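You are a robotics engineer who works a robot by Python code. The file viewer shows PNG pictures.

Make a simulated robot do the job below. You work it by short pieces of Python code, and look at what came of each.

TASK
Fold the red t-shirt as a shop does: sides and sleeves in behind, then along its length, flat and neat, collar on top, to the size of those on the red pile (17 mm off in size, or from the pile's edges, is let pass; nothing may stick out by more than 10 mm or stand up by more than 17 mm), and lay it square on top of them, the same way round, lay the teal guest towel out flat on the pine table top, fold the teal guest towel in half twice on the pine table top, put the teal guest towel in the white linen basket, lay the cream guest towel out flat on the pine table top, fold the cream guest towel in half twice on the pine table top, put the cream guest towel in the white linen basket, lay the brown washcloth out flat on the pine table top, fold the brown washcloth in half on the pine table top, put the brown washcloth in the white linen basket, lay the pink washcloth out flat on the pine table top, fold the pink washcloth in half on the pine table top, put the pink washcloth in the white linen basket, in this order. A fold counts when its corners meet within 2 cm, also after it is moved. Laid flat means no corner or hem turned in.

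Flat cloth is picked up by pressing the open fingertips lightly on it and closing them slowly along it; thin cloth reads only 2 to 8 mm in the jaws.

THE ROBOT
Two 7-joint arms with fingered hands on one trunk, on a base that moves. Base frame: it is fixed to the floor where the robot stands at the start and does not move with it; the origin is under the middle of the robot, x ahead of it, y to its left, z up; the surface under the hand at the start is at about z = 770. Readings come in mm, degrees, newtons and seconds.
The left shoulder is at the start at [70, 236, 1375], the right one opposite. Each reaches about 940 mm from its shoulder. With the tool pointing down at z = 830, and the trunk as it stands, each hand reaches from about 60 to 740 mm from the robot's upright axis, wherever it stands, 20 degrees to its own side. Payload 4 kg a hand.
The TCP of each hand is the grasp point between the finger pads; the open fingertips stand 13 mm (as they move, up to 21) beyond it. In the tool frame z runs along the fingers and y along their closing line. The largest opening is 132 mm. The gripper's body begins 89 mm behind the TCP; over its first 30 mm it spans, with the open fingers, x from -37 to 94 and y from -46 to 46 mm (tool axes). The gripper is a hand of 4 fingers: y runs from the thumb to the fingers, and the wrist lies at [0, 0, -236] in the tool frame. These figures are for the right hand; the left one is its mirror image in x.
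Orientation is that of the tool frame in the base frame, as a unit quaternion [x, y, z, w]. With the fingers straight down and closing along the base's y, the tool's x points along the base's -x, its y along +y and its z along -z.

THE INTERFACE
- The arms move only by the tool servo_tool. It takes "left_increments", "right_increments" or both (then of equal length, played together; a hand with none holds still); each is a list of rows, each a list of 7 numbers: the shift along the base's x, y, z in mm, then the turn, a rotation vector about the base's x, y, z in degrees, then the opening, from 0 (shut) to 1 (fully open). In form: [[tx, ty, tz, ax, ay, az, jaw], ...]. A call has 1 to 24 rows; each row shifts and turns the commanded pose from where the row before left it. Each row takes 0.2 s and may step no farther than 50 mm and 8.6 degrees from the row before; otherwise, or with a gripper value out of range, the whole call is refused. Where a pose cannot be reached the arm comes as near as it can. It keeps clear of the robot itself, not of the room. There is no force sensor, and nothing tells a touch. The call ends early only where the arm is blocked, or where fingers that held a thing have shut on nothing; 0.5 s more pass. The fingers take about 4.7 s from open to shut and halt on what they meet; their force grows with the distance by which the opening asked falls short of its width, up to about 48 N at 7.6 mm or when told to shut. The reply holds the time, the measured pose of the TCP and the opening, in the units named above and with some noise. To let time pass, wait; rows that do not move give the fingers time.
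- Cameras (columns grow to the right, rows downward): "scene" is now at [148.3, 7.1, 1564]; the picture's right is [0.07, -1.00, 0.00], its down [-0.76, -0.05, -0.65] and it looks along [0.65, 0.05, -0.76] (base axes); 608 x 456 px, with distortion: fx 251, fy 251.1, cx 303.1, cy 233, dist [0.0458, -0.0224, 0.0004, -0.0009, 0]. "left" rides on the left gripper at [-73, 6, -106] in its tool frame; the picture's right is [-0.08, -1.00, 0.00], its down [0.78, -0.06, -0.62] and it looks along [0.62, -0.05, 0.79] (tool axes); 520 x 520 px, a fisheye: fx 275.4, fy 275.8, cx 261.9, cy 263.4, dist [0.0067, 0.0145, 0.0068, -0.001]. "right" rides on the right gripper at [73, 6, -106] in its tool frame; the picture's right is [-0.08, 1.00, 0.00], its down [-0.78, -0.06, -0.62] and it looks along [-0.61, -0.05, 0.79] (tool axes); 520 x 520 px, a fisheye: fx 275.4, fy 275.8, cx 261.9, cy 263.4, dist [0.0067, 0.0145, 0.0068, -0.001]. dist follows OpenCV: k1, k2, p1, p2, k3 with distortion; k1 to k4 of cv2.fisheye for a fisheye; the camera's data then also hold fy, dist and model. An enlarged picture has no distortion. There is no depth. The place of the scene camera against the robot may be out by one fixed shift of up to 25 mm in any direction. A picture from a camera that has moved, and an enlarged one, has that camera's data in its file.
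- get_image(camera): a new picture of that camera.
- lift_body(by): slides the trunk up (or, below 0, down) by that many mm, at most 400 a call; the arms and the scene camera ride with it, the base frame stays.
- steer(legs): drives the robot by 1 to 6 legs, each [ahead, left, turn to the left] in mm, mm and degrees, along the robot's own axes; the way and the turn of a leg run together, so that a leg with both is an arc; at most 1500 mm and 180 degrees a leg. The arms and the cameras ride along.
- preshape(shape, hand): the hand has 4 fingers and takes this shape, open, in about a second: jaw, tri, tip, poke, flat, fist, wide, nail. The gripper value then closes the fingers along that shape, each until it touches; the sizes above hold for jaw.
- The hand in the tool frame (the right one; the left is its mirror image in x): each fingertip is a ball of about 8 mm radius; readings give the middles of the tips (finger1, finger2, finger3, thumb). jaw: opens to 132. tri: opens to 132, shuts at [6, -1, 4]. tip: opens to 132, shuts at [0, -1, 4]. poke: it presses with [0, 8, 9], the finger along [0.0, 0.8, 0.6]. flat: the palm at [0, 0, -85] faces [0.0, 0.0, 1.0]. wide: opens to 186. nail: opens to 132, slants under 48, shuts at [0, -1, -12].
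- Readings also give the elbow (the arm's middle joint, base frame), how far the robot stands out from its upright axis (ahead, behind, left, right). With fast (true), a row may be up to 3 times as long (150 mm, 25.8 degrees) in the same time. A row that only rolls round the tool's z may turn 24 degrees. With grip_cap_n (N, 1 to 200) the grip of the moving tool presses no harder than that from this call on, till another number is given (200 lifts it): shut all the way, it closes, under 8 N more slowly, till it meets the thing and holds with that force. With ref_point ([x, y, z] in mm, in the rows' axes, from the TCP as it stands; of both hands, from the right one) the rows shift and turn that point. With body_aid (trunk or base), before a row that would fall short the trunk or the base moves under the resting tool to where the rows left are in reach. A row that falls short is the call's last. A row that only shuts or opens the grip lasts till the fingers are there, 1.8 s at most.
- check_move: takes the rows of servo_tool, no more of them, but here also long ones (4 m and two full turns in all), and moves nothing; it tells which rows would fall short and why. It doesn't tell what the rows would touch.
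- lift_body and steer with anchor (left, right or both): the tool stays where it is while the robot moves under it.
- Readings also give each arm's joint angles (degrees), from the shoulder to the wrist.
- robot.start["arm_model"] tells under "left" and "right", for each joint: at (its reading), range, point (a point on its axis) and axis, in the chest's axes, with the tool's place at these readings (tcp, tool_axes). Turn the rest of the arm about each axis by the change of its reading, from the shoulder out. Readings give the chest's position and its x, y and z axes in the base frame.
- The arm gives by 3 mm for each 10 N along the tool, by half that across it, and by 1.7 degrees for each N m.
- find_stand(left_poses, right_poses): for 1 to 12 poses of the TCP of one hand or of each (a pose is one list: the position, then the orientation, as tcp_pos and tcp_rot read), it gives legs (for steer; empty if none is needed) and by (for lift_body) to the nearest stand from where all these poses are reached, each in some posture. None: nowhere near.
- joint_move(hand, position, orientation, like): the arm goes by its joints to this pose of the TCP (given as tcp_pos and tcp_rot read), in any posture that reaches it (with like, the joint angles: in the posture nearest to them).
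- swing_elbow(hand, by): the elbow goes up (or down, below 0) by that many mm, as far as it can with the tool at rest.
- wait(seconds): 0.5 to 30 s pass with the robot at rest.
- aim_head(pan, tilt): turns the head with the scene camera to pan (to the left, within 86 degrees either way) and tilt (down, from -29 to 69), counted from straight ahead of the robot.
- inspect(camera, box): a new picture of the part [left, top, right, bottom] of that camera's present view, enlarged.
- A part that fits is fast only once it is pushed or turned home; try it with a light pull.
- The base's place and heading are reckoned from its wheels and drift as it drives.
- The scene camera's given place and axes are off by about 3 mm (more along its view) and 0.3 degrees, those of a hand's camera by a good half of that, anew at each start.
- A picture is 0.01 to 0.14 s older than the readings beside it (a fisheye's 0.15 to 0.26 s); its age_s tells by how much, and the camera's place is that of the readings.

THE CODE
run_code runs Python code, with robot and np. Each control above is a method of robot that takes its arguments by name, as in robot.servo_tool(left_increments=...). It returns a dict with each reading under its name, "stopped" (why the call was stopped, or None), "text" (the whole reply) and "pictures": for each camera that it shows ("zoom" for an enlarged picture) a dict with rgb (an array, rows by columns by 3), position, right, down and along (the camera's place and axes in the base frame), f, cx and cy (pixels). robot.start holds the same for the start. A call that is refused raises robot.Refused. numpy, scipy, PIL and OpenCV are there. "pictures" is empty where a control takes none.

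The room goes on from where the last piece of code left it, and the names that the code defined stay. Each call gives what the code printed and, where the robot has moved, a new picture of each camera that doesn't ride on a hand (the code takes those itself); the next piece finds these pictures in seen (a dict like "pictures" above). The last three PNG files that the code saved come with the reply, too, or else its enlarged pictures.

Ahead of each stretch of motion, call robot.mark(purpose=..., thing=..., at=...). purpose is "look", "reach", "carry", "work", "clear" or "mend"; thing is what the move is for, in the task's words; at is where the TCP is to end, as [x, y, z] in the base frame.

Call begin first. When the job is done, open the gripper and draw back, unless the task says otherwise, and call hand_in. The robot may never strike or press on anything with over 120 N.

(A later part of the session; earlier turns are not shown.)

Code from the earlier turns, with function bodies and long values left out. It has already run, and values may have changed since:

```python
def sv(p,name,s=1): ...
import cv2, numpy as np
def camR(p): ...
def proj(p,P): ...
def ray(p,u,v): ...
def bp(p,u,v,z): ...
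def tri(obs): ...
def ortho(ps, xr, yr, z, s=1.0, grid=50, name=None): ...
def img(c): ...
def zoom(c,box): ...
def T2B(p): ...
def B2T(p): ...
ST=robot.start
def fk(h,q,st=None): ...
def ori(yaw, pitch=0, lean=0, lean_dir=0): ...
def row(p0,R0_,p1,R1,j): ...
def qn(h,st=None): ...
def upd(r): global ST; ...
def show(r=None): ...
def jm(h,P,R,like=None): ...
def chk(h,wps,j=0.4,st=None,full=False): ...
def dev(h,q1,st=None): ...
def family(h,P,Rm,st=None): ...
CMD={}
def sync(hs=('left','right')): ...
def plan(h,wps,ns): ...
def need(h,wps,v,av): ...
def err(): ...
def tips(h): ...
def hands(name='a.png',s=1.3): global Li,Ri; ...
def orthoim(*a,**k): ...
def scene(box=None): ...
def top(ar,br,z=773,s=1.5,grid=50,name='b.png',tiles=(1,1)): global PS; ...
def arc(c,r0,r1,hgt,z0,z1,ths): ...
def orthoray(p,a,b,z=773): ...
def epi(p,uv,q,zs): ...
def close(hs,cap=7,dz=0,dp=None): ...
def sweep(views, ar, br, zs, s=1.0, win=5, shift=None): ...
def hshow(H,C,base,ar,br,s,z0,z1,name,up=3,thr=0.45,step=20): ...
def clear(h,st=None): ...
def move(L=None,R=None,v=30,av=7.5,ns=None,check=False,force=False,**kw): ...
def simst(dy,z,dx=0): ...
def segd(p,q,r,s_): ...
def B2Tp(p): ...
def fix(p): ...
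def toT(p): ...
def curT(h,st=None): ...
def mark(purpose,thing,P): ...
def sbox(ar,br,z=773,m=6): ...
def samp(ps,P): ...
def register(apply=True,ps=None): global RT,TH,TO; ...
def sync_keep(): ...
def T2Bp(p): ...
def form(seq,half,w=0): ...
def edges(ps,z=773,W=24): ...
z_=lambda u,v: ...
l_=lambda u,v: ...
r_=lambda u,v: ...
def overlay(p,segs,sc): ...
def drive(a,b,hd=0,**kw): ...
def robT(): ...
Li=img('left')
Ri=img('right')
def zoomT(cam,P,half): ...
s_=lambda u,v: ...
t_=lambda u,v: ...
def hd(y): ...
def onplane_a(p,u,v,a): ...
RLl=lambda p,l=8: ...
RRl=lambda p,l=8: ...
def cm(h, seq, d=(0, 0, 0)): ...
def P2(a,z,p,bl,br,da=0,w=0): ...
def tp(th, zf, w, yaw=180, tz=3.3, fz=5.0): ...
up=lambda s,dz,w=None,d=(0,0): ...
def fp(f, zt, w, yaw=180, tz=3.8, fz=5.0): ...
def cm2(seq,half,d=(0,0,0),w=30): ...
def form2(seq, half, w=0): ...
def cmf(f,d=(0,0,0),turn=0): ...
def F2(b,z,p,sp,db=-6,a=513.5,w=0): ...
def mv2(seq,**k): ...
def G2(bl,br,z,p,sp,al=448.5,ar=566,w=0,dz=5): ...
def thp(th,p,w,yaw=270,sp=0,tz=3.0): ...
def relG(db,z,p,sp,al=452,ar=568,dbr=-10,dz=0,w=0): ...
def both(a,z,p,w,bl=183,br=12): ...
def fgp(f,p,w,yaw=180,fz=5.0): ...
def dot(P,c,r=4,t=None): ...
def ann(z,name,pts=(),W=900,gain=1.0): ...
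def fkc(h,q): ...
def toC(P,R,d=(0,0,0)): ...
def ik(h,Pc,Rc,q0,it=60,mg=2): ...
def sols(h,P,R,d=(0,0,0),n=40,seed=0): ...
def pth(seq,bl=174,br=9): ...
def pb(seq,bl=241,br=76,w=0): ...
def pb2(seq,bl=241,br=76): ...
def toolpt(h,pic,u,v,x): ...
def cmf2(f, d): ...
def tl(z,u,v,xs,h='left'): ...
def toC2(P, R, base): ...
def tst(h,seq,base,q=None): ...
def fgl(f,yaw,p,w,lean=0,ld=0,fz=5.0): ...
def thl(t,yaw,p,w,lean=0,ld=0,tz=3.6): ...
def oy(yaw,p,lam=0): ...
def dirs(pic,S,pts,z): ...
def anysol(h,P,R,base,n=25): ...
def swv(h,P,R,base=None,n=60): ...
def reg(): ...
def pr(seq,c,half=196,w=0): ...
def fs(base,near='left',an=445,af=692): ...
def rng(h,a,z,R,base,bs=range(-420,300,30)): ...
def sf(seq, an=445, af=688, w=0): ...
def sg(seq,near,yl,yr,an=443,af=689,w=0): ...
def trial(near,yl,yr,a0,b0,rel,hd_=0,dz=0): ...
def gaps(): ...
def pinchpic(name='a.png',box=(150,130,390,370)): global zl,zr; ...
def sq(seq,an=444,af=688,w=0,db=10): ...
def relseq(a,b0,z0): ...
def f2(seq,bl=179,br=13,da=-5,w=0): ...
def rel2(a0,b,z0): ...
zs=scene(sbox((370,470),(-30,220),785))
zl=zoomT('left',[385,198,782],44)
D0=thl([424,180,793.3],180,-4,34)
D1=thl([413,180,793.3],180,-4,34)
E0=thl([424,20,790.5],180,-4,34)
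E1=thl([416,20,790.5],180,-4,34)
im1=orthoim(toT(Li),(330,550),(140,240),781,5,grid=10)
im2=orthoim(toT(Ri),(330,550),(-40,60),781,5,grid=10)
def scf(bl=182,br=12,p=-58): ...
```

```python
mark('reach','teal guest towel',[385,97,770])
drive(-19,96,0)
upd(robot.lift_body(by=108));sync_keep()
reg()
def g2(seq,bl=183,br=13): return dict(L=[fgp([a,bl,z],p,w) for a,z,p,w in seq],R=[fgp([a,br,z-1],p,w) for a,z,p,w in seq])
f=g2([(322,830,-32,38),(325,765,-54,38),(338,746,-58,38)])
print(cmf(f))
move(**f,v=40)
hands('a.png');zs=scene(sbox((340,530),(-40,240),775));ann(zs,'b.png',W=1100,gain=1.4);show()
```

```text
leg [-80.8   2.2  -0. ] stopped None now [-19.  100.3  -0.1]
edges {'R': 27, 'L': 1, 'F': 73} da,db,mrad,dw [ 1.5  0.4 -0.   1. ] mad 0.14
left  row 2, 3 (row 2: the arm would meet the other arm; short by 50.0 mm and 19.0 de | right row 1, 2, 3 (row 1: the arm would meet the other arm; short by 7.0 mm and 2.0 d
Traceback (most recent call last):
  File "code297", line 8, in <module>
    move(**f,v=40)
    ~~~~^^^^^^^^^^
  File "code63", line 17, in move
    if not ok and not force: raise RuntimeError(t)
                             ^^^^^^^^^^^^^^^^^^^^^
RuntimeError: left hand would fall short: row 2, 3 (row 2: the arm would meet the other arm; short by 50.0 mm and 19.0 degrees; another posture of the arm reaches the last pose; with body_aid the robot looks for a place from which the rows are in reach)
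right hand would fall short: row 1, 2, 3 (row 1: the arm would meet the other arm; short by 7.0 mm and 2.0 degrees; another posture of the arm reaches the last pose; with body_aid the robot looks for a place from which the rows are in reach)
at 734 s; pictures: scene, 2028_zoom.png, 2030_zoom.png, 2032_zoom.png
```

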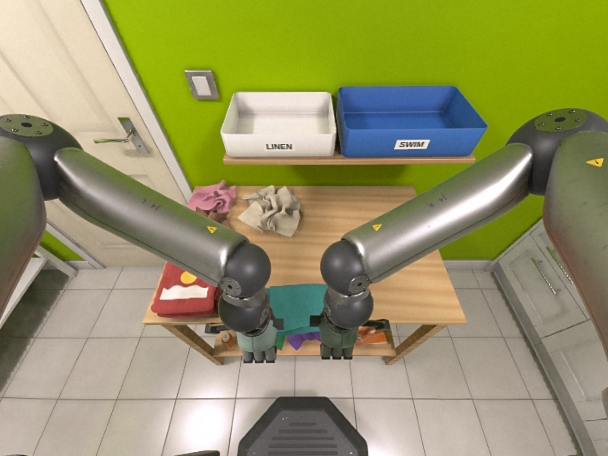

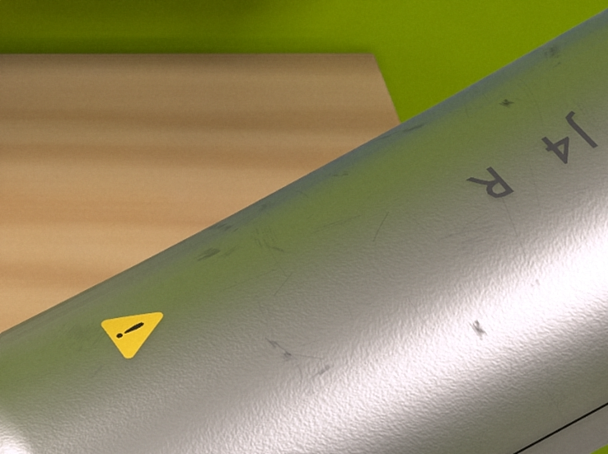

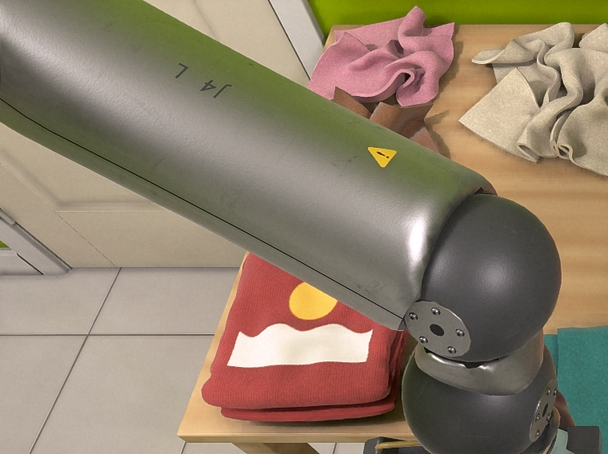

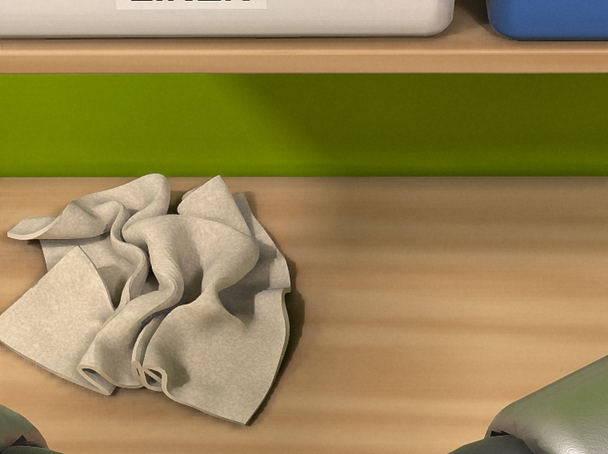

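```python
def g2(seq,bl=183,br=13): return dict(L=[fgp([s[0],bl+(s[4] if len(s)>4 else 0),s[1]],s[2],s[3]) for s in seq],R=[fgp([s[0],br-(s[4] if len(s)>4 else 0),s[1]-1],s[2],s[3]) for s in seq])
for nm,seq in dict(a=[(335,800,-30,36),(335,760,-58,36),(378,750,-58,36),(378,768,-58,20)],
  b=[(335,820,-20,36,15),(335,765,-45,36,15),(340,748,-56,36,8),(378,748,-58,36),(378,768,-58,20)],
  c=[(335,800,-15,36,5),(335,760,-35,36,5),(345,746,-50,36,0),(378,748,-52,36),(378,768,-52,20)]).items():
    print(nm,cmf(g2(seq))[:260])
show()
```

```text
a ok
b ok
c ok
t 734.2 stopped None base [-14.5, 98.2, -2.0] chest [-9.6, 95.8, 1377.6]
left T [301.3 182.9 943.1] y [-1.0, 0.0, -0.07] z [0.07, -0.0, -1.0] w 32.6 q [91.2, 18.3, -119.2, 131.2, -68.2, -21.8, 19.4] elb [ 391.4  413.3 1369.9]
right T [305.3  22.6 940.5] y [-1.0, -0.0, -0.07] z [0.07, -0.0, -1.0] w 34.0 q [91.6, 16.1, -119.5, 129.3, -67.3, -20.9, 19.5] elb [ 393.2 -210.8 1371.9]
at 734 s; pictures: scene
```

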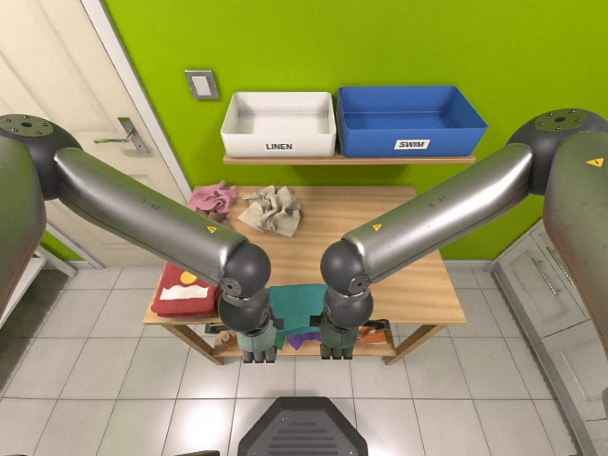

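```python
f=g2([(333,820,-20,44,15),(332,768,-45,44,15),(338,747,-56,44,6),(345,745,-58,44,0)])
print(cmf(f))
move(**f,v=40)
upd(robot.wait(seconds=0.5))
hands('a.png');zs=scene(sbox((340,530),(-40,240),775));ann(zs,'b.png',W=1100,gain=1.4);show();print(tips('left').round(1),tips('right').round(1))
zl=zoomT('left',[365,200,772],60);zr=zoomT('right',[365,0,772],60)
sv(np.hstack([(255*(z['rgb']/255.)**(1/1.5)).astype(np.uint8) for z in(zl,zr)]),'c.png',1.25)
```

```text
ok
left T [356.1 182.5 773.3] err [-0.5 -0.5  0.2] ang 0.3 w 44.0 q [53, 4, -142, 94, -50, -98, 12]
right T [355.5  13.3 772.9] err [-1.1  0.3  0.8] ang 0.2 w 43.7 q [54, 4, -143, 94, -49, -98, 11]
t 737.4 stopped None base [-14.5, 98.2, -2.0] chest [-10.9, 96.1, 1378.8]
left T [356.3 182.9 773.5] y [-0.53, -0.0, -0.85] z [0.85, 0.0, -0.53] w 44.0 q [53.3, 4.2, -141.8, 93.6, -50.2, -97.9, 12.2] elb [ 316.8  335.9 1151. ]
right T [355.6  13.3 773.1] y [-0.53, -0.0, -0.85] z [0.85, 0.0, -0.53] w 43.7 q [53.6, 3.6, -142.7, 93.6, -48.7, -97.7, 11.2] elb [ 317.1 -143.2 1151.9]
[[345.1 205.6 744.9]
 [344.4 182.9 745.8]
 [345.  159.3 745.5]
 [375.5 182.8 798.7]] [[344.2  -9.5 744.7]
 [343.3  13.2 745.1]
 [343.8  36.3 745.6]
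 [374.7  13.1 798.1]]
at 737 s; pictures: scene, a.png, b.png, c.png
```

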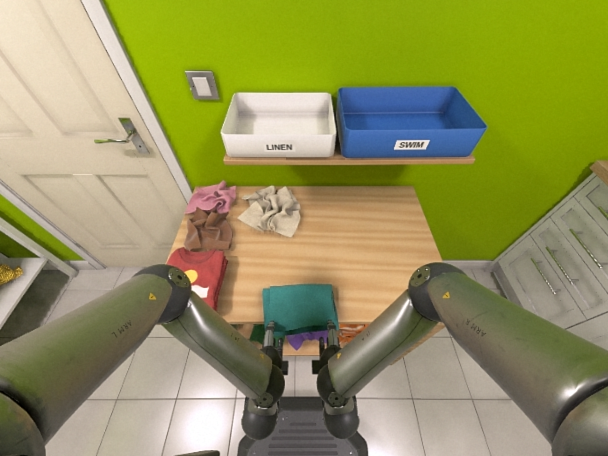

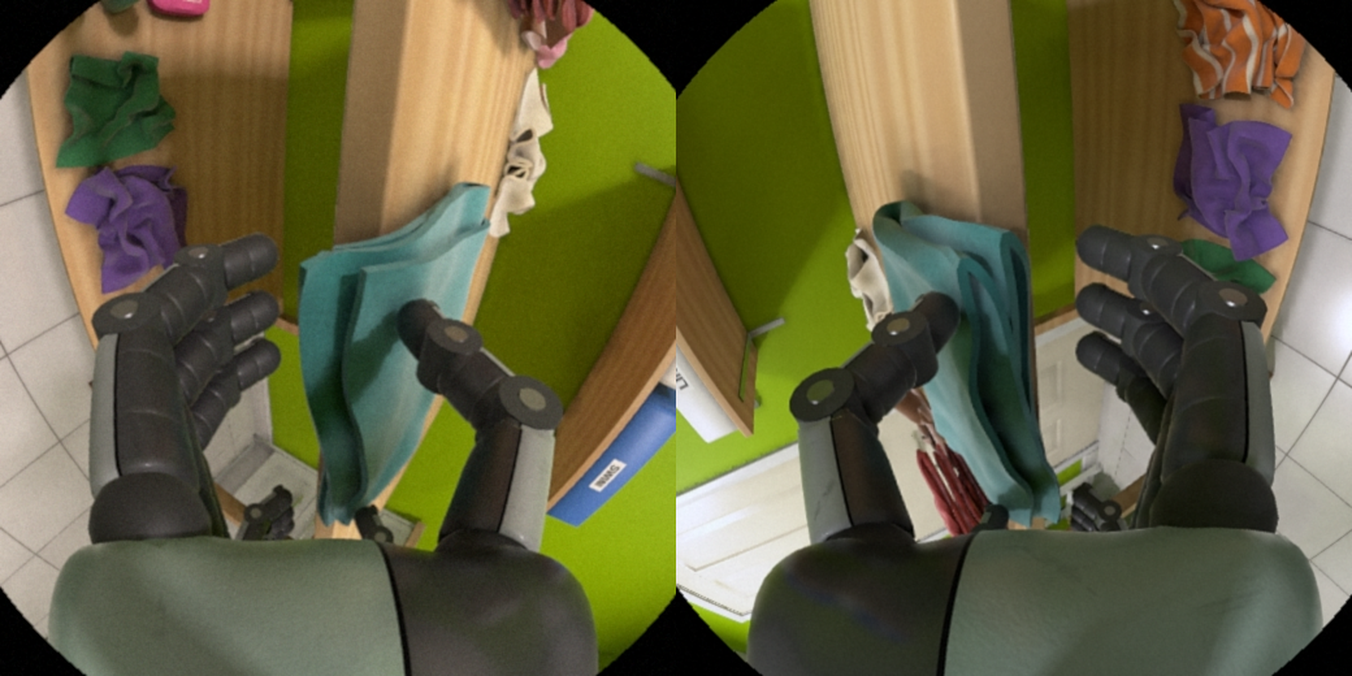

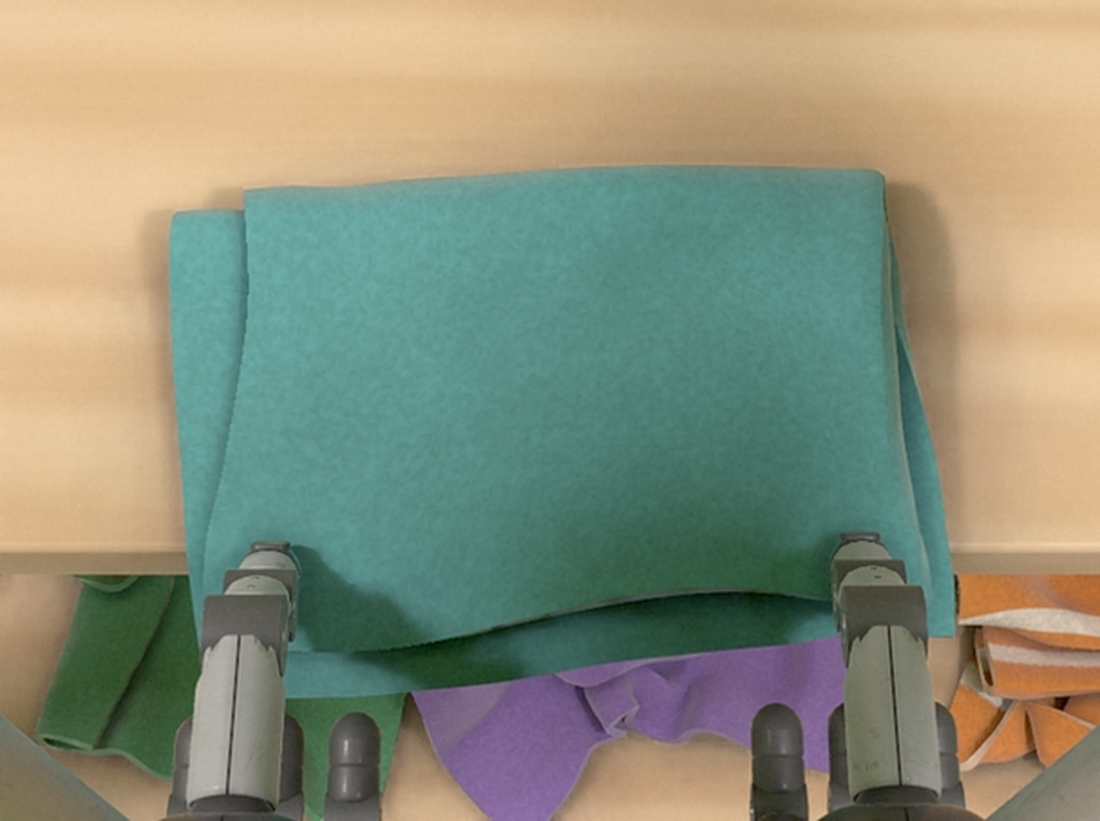

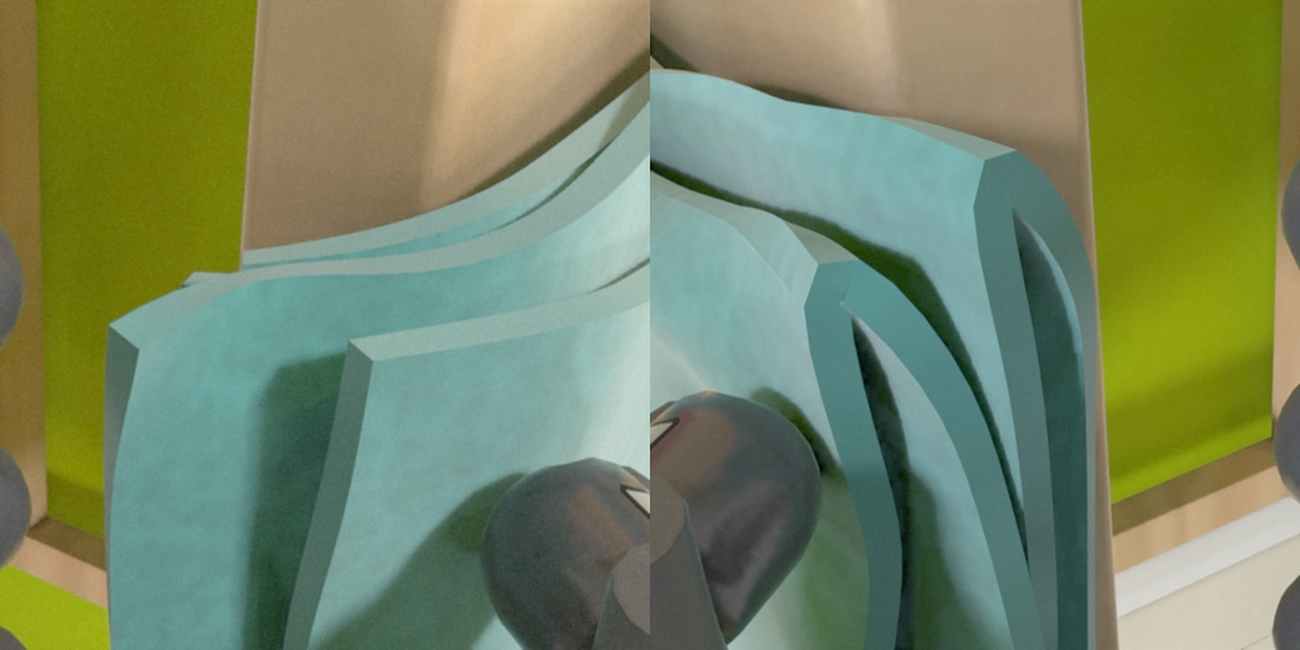

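```python
f=g2([(374,748,-58,44),(377,757,-58,42),(378,767,-58,34),(378,773,-58,24)])
print(cmf(f))
move(**f,ns=[3,2,2,2])
pinchpic('b.png',box=(130,110,410,390))
def closef(hs,f0,p,wend=12):
    # close with the fingers staying at f0
    kw={}
    for h in hs:
        P,R,_=fgp(f0[h],p,wend);kw['L' if h=='left' else 'R']=[(P,R,0)]
    n=max(3,int(np.ceil(max(CMD[h][2] for h in hs)/5)))
    r=move(**kw,ns=[n],grip_cap_n=7)
    for i in range(6):
        w0=[ST[h+'_grip_width'] for h in hs];upd(robot.wait(seconds=0.6));w1=[ST[h+'_grip_width'] for h in hs]
        if max(abs(np.array(w0)-w1))<1.2: break
    print(gaps(),r['stopped'])
closef(['left','right'],dict(left=[378,183,774],right=[378,13,773]),-58)
pinchpic('a.png',box=(130,110,410,390));print(tips('left').round(1),tips('right').round(1))
```

```text
ok
left T [383.7 183.1 793.2] err [-0.6  0.1  0.6] ang 0.3 w 26.6 q [58, 6, -140, 96, -51, -96, 12]
right T [383.6  13.4 792.1] err [-0.8  0.4  0.5] ang 0.2 w 27.8 q [58, 5, -141, 96, -50, -96, 11]
left T [381.2 183.6 789.1] err [0.  0.6 0.6] ang 0.2 w 14.1 q [57, 5, -141, 96, -51, -96, 12]
right T [380.9  13.  788.2] err [-0.3 -0.   0.7] ang 0.2 w 16.3 q [57, 4, -142, 96, -50, -96, 11]
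[np.float64(12.8), np.float64(13.3)] None
[[378.4 206.5 775.2]
 [378.4 183.6 773.8]
 [378.3 160.2 774.4]
 [391.5 183.4 799.6]] [[378.9 -10.1 776.3]
 [377.2  12.3 772.7]
 [377.9  36.6 773.3]
 [389.8  14.2 799.3]]
at 743 s; pictures: scene, b.png, a.png
```

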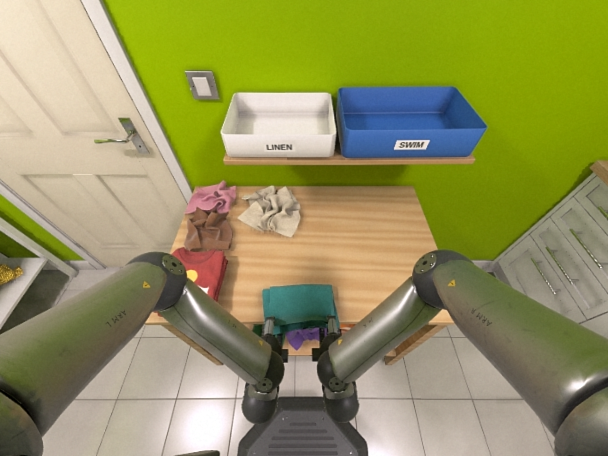

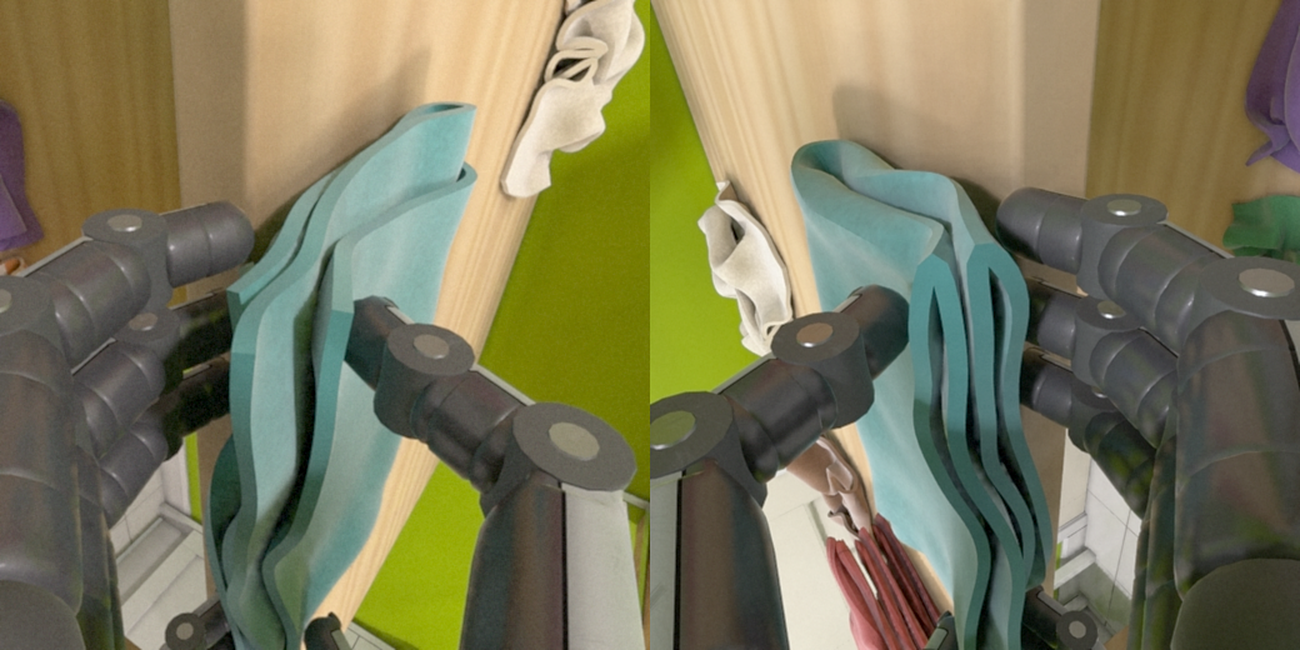

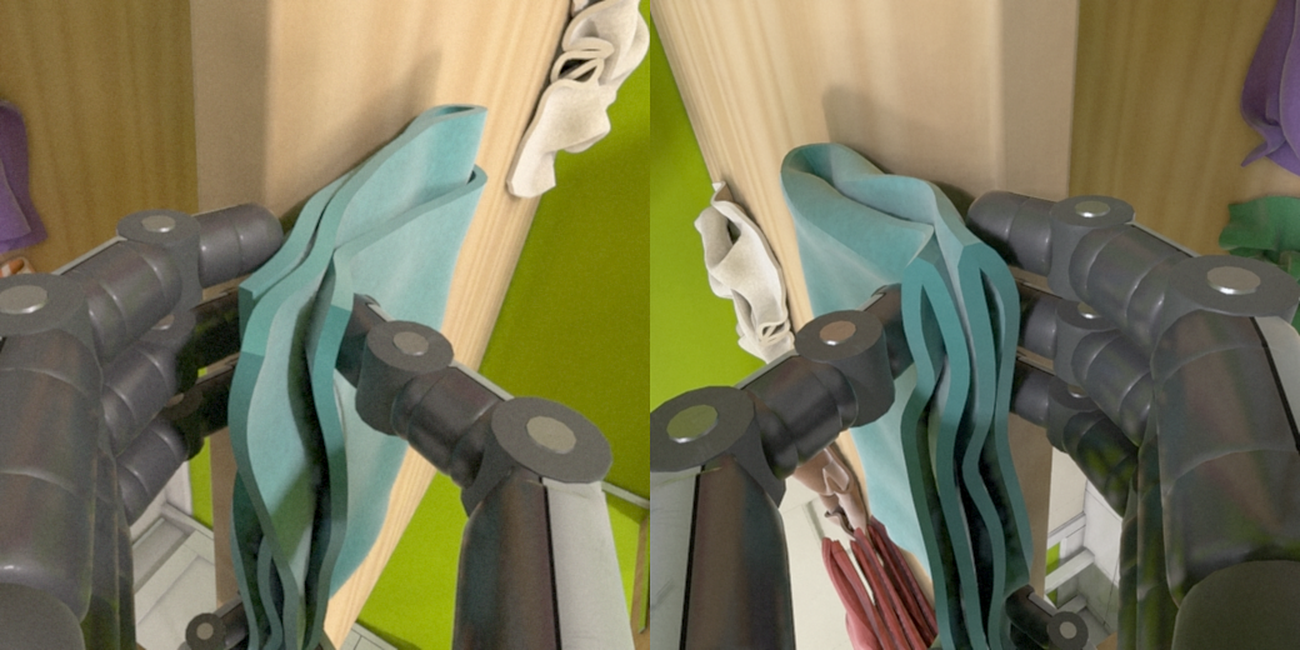

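```python
mark('carry','teal guest towel',[855,157,1128])
move(**pb([(388,812,-56)],183,13),v=14)
upd(robot.lift_body(by=77));sync_keep()
f=pb([(425,925,-48),(475,955,-42),(540,985,-36)],183,13)
print(cmf(f));move(**f,v=25)
print(gaps())
drive(62,157,0)
reg();hands('a.png');show()
print(cmf(pb([(630,1150,-42),(640,1290,-48),(700,1325,-50),(880,1320,-45),(925,1290,-38),(932,1235,-35)],242,72)))
```

```text
left T [387.8 183.  812.7] err [-0.2 -0.   0.7] ang 0.2 w 13.3 q [59, 9, -136, 102, -53, -95, 9]
right T [388.   13.  812.6] err [-0.   0.   0.6] ang 0.3 w 14.1 q [60, 9, -137, 102, -52, -95, 8]
ok
left T [540.7 182.8 985.4] err [ 0.7 -0.2  0.4] ang 0.4 w 12.9 q [87, 19, -125, 105, -48, -47, -11]
right T [540.8  12.2 986. ] err [ 0.8 -0.8  1. ] ang 0.3 w 13.3 q [85, 20, -123, 104, -50, -49, -12]
[np.float64(12.9), np.float64(13.0)]
leg [82.3 57.1  0.1] stopped None now [ 65.6 155.7  -0.1]
edges {'R': 37, 'L': 14, 'F': 50} da,db,mrad,dw [ 1.   1.2 -0.3  2.4] mad 0.39
t 750.8 stopped None base [73.2, 151.0, -2.0] chest [76.7, 152.1, 1455.6]
left T [621.2 241.7 984.8] y [-0.81, -0.01, -0.59] z [0.59, -0.0, -0.81] w 12.9 q [86.5, 19.3, -125.1, 104.9, -49.0, -48.0, -10.2] elb [ 468.   479.3 1417. ]
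right T [621.6  71.6 985.1] y [-0.81, -0.0, -0.59] z [0.59, 0.0, -0.81] w 12.9 q [85.0, 20.1, -123.1, 104.6, -49.8, -48.7, -11.9] elb [ 466.2 -176.2 1409.9]
ok
at 752 s; pictures: scene, a.png
```

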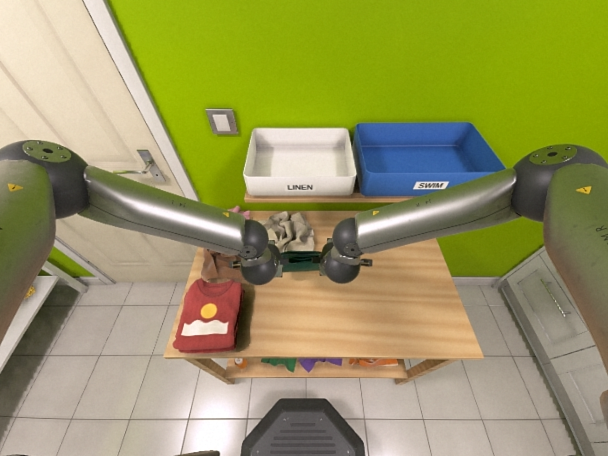

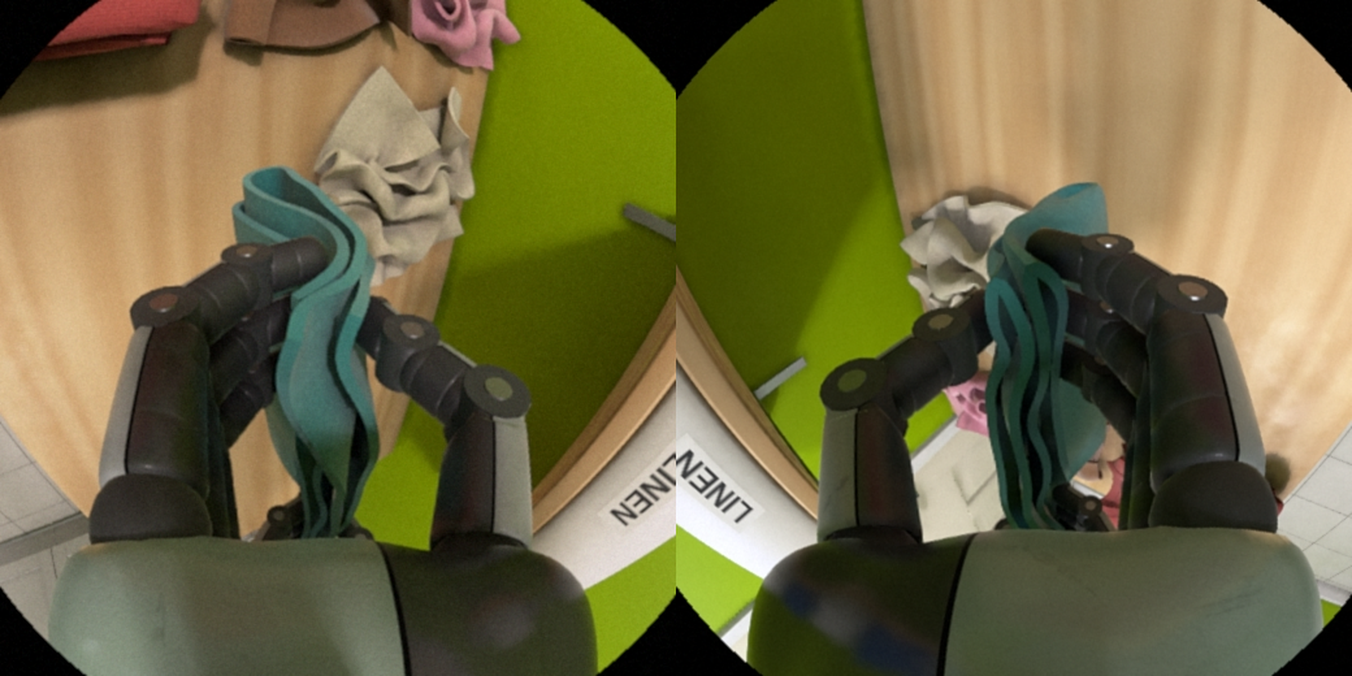

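```python
def onb(p,u,v,b):
    d=ray(p,u,v);o=np.array(p['position'],float);return o+d*(b-o[1])/d[1]
def onlen(p,u,v,P,Ls):
    d=ray(p,u,v);o=np.array(p['position'],float);t=np.linspace(50,400,1400);X=o+t[:,None]*d
    r=np.hypot(X[:,0]-P[0],X[:,2]-P[2]);i=np.argmin(abs(r-Ls)+(t<120)*99);return X[i]
Lt=toT(Li);Rt=toT(Ri)
for u,v in[(247,175),(287,168),(234,208)]: print(onlen(Lt,u/1.3,v/1.3,curT('left')[0],125).round(0))
for u,v in[(1103-676,186),(1108-676,230)]: print(onlen(Rt,u/1.3,v/1.3,curT('right')[0],125).round(0))
def g3(seq,bl=242,br=72): return pb(seq,bl,br)
pre=[(630,1150,-42),(640,1290,-48),(700,1325,-50),(880,1320,-45)]
for a,p in[(905,-22),(915,-25),(925,-28),(935,-32),(945,-35),(960,-40)]:
    print(a,p,cmf(g3(pre+[(a-10,1280,p-6),(a,1228,p)]))[:150])
```

```text
[637. 267. 861.]
[662. 270. 867.]
[629. 247. 860.]
[642.  50. 862.]
[637.  79. 861.]
905 -22 ok
915 -25 ok
925 -28 ok
935 -32 ok
945 -35 ok
960 -40 ok
at 752 s; pictures: scene
```

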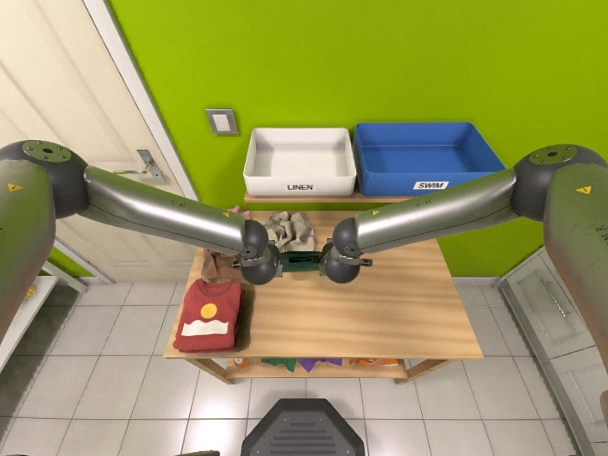

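```python
for a,p in[(950,-30),(958,-32),(965,-34),(972,-36)]:
    print(a,p,cmf(g3(pre+[(a-10,1280,p-6),(a,1228,p)]))[:150])
f=g3([(630,1150,-40),(642,1285,-46),(700,1325,-48),(880,1322,-44),(945,1290,-38),(958,1240,-34)])
print(cmf(f))
move(**f,v=36)
upd(robot.wait(seconds=0.8))
hands('a.png');show();print(gaps())
zs=scene(sbox((760,1020),(0,320),1130));ann(zs,'b.png',W=1000,gain=1.2)
```

```text
950 -30 left  row 6 (row 6: the arm is stretched; short by 9.0 mm and 1.0 degrees; no clear p | right row 6 (row 6: the arm is stretched; short by 9.0 mm and 
958 -32 left  row 6 (row 6: the arm is stretched; short by 9.0 mm and 1.0 degrees; no clear p | right row 6 (row 6: the arm is stretched; short by 12.0 mm and
965 -34 left  row 6 (row 6: the arm is stretched; short by 12.0 mm and 1.0 degrees; no clear  | right row 6 (row 6: the arm is stretched; short by 13.0 mm and
972 -36 left  row 6 (row 6: the arm is stretched; short by 12.0 mm and 1.0 degrees; no clear  | right row 6 (row 6: the arm is stretched; short by 13.0 mm and
ok
left T [ 962.   239.5 1240.2] err [ 4.  -2.5  0.2] ang 0.5 w 12.9 q [80, -11, -11, 17, 0, -63, -165]
right T [ 960.6   72.  1239.6] err [ 2.6 -0.  -0.4] ang 0.3 w 12.6 q [81, -11, -11, 16, 0, -63, -164]
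t 762.5 stopped None base [72.9, 150.8, -2.0] chest [76.2, 150.7, 1455.7]
left T [ 962.   239.4 1240. ] y [-0.83, 0.0, -0.56] z [0.56, 0.0, -0.83] w 12.9 q [79.9, -10.8, -10.7, 17.0, 0.1, -63.3, -164.9] elb [ 473.5  317.3 1427.1]
right T [ 960.7   72.  1239.5] y [-0.83, 0.0, -0.56] z [0.56, -0.0, -0.83] w 12.6 q [80.6, -11.1, -11.1, 15.8, -0.5, -63.0, -163.7] elb [ 473.7   -9.9 1431.1]
[np.float64(12.9), np.float64(13.0)]
at 764 s; pictures: scene, a.png, b.png
```

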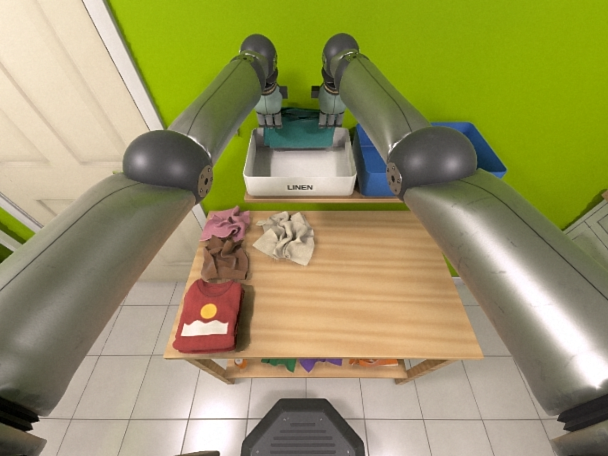

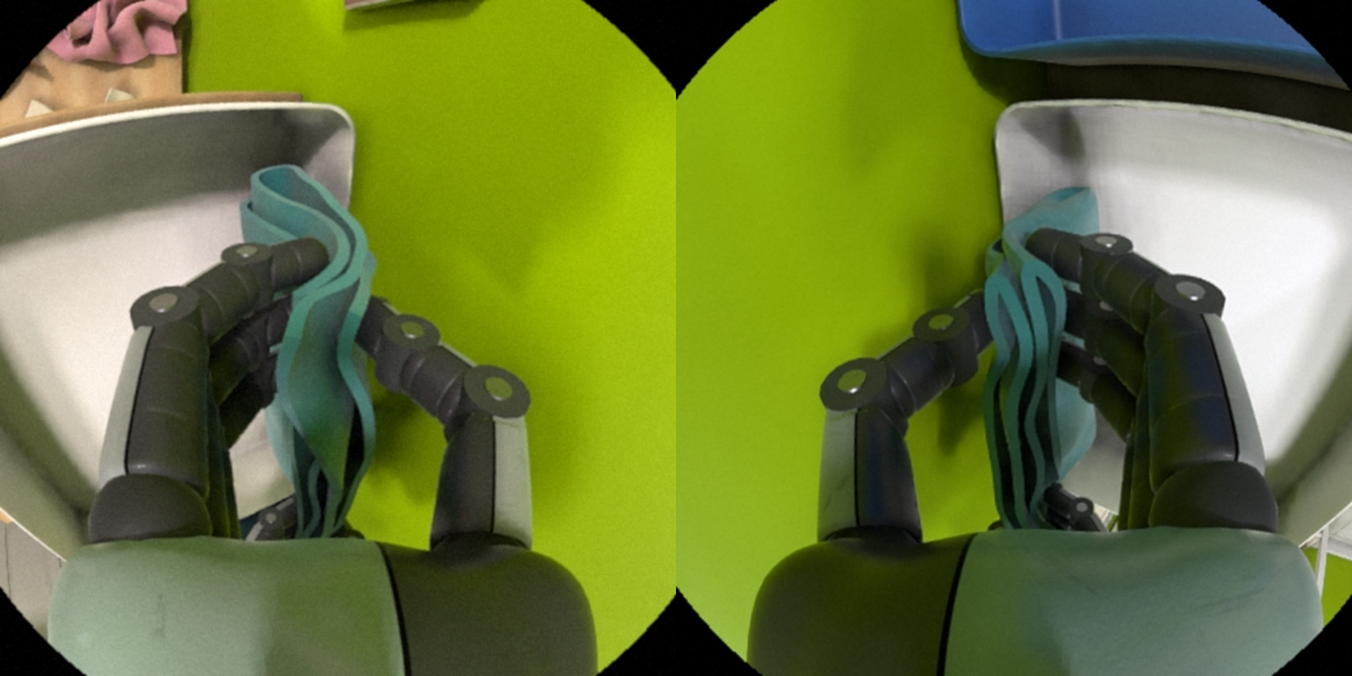

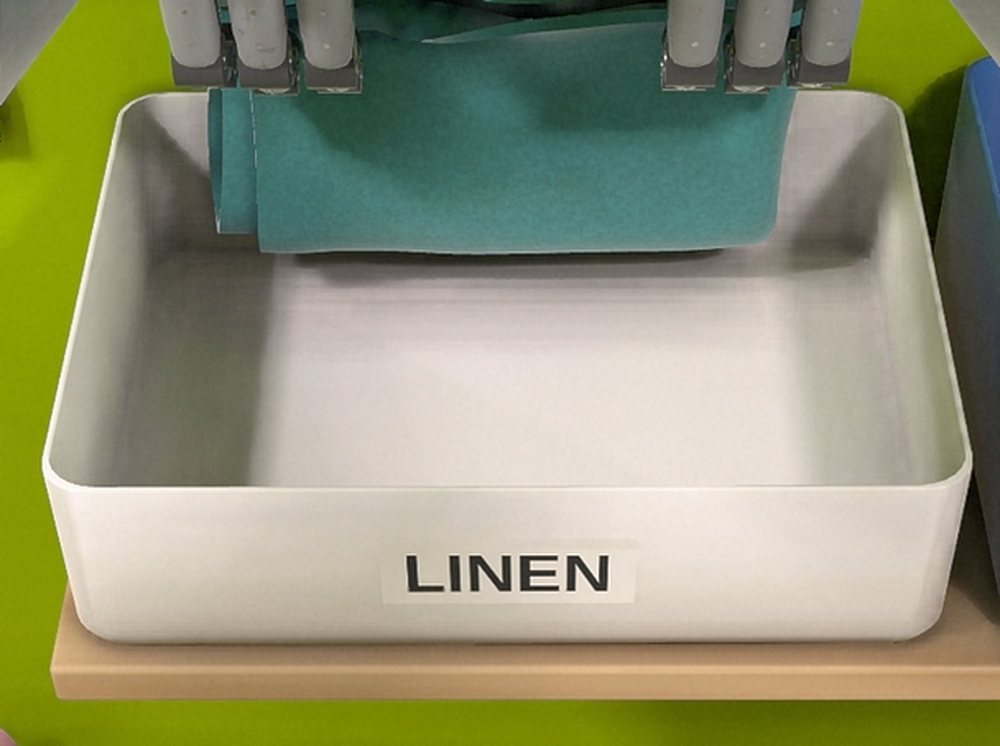

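```python
f=g3([(952,1230,-33),(936,1219,-31),(914,1203,-29),(898,1186,-28)])
print(cmf(f));move(**f,v=12)
hands('a.png');print(gaps())
zs=scene(sbox((760,1020),(0,320),1130));ann(zs,'b.png',W=1000,gain=1.2)
pinchpic('c.png',box=(120,60,420,360))
```

```text
ok
left T [ 898.3  241.1 1187.1] err [ 0.3 -0.9  1.1] ang 0.5 w 12.9 q [62, -5, -14, 47, -20, -80, -145]
right T [ 898.2   71.3 1186.6] err [ 0.2 -0.7  0.6] ang 0.1 w 12.2 q [62, -6, -14, 46, -19, -80, -146]
[np.float64(12.9), np.float64(13.0)]
at 766 s; pictures: scene, a.png, b.png, c.png
```

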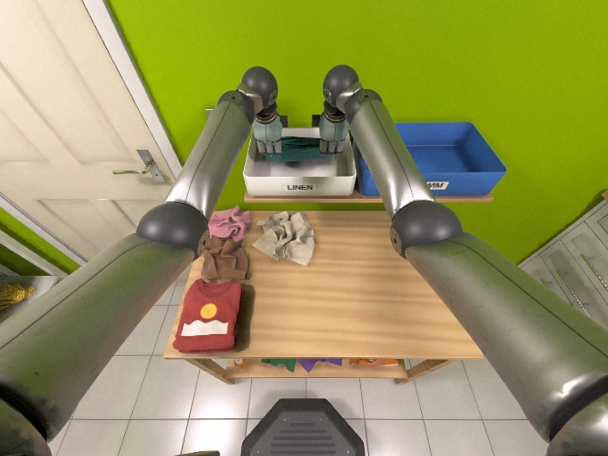

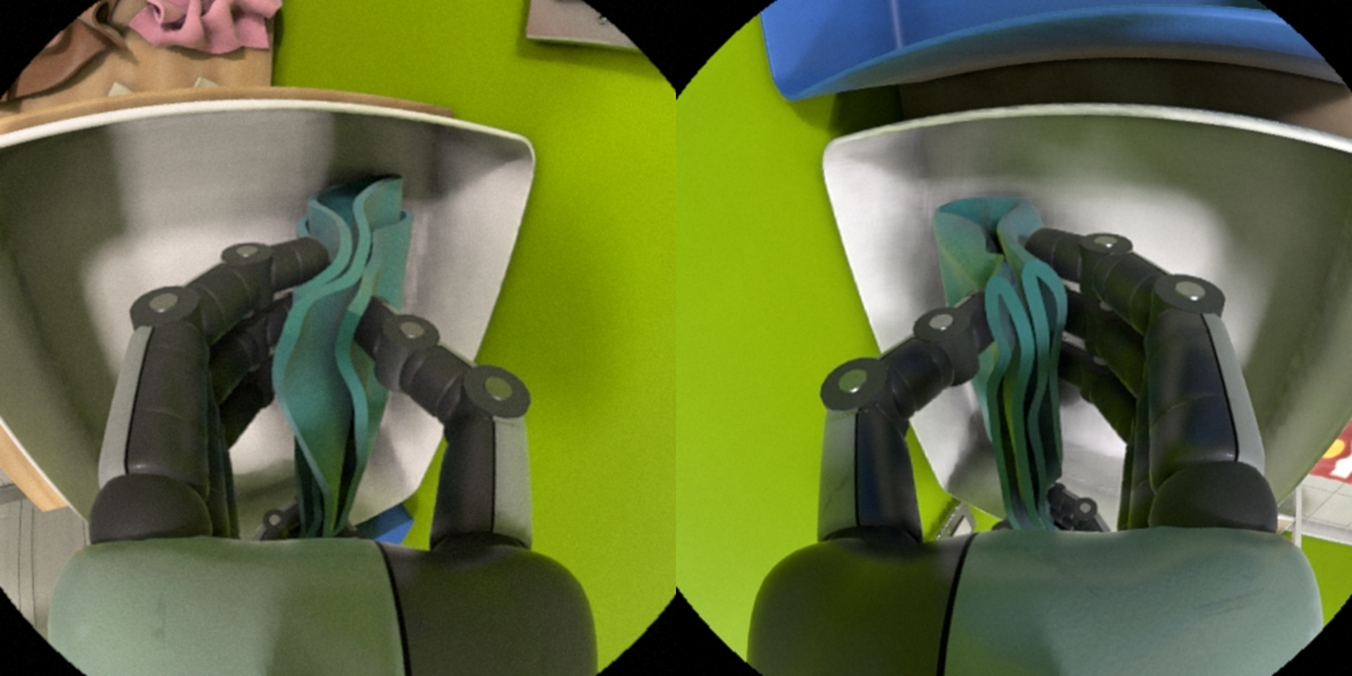

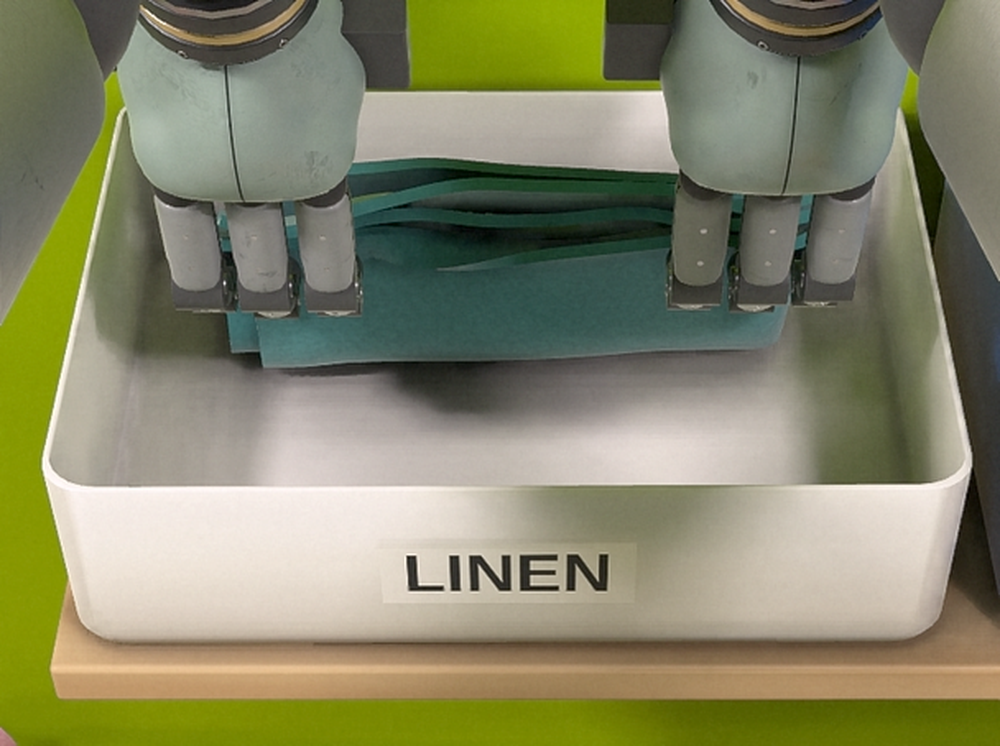

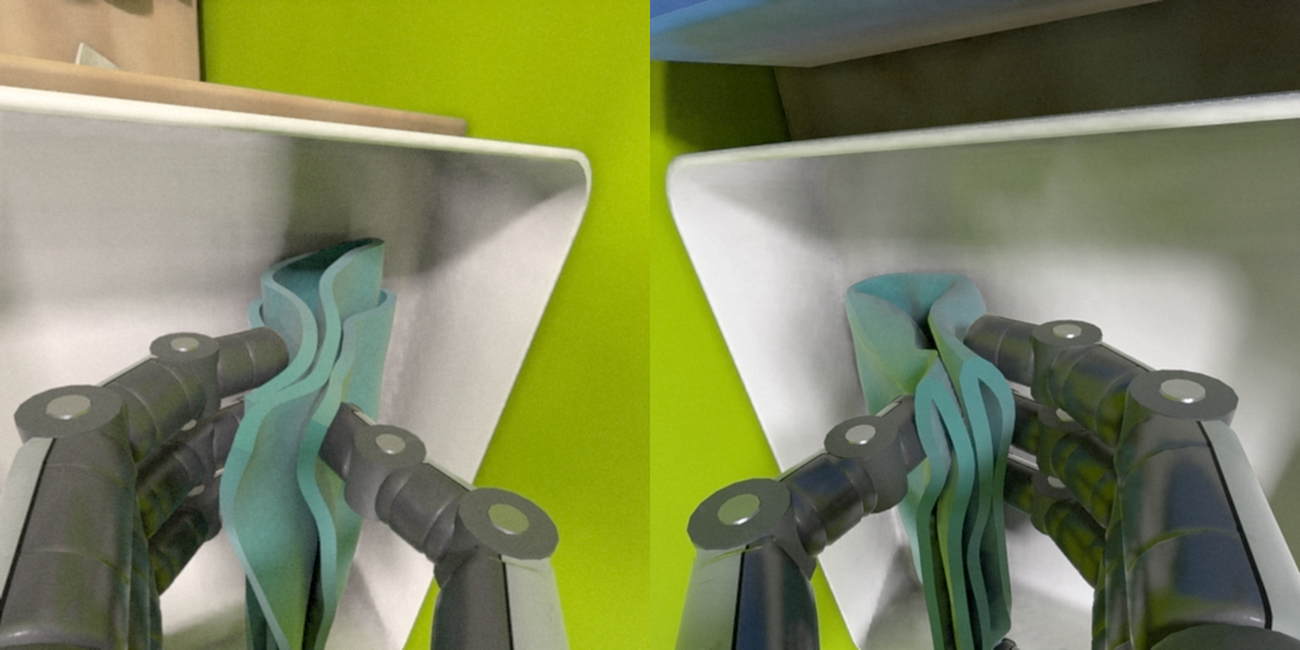

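```python
k=zl['rgb'].shape[1]/650
for u,v in[(383,242),(396,295)]: print(bp(zl,u*k,v*k,1108).round(0))
print(bp(zr,(848-650)*k,292*k,1110).round(0))
f=g3([(882,1168,-28),(868,1148,-28),(860,1134,-28)])
print(cmf(f));move(**f,v=12)
hands('a.png');print(gaps(),tips('left').round(1))
zs=scene(sbox((760,1020),(0,320),1130));ann(zs,'b.png',W=1000,gain=1.2)
im1=orthoim(toT(Li),(800,1020),(200,320),1110,4,grid=20);im2=orthoim(toT(Ri),(800,1020),(0,120),1110,4,grid=20)
sv(np.hstack([im1,im2]),'c.png')
```

```text
[ 979.  274. 1108.]
[ 993.  250. 1108.]
[ 996.   61. 1110.]
ok
left T [ 859.   241.1 1134.6] err [-1.  -0.9  0.6] ang 0.2 w 12.9 q [51, -3, -16, 60, -23, -82, -142]
right T [ 858.6   72.2 1134.5] err [-1.4  0.2  0.5] ang 0.1 w 12.2 q [51, -4, -16, 60, -21, -82, -142]
[np.float64(12.9), np.float64(13.0)] [[ 851.1  264.2 1125.1]
 [ 848.   241.4 1121.9]
 [ 849.1  217.8 1123.2]
 [ 871.7  241.3 1138.9]]
at 769 s; pictures: scene, a.png, b.png, c.png
```

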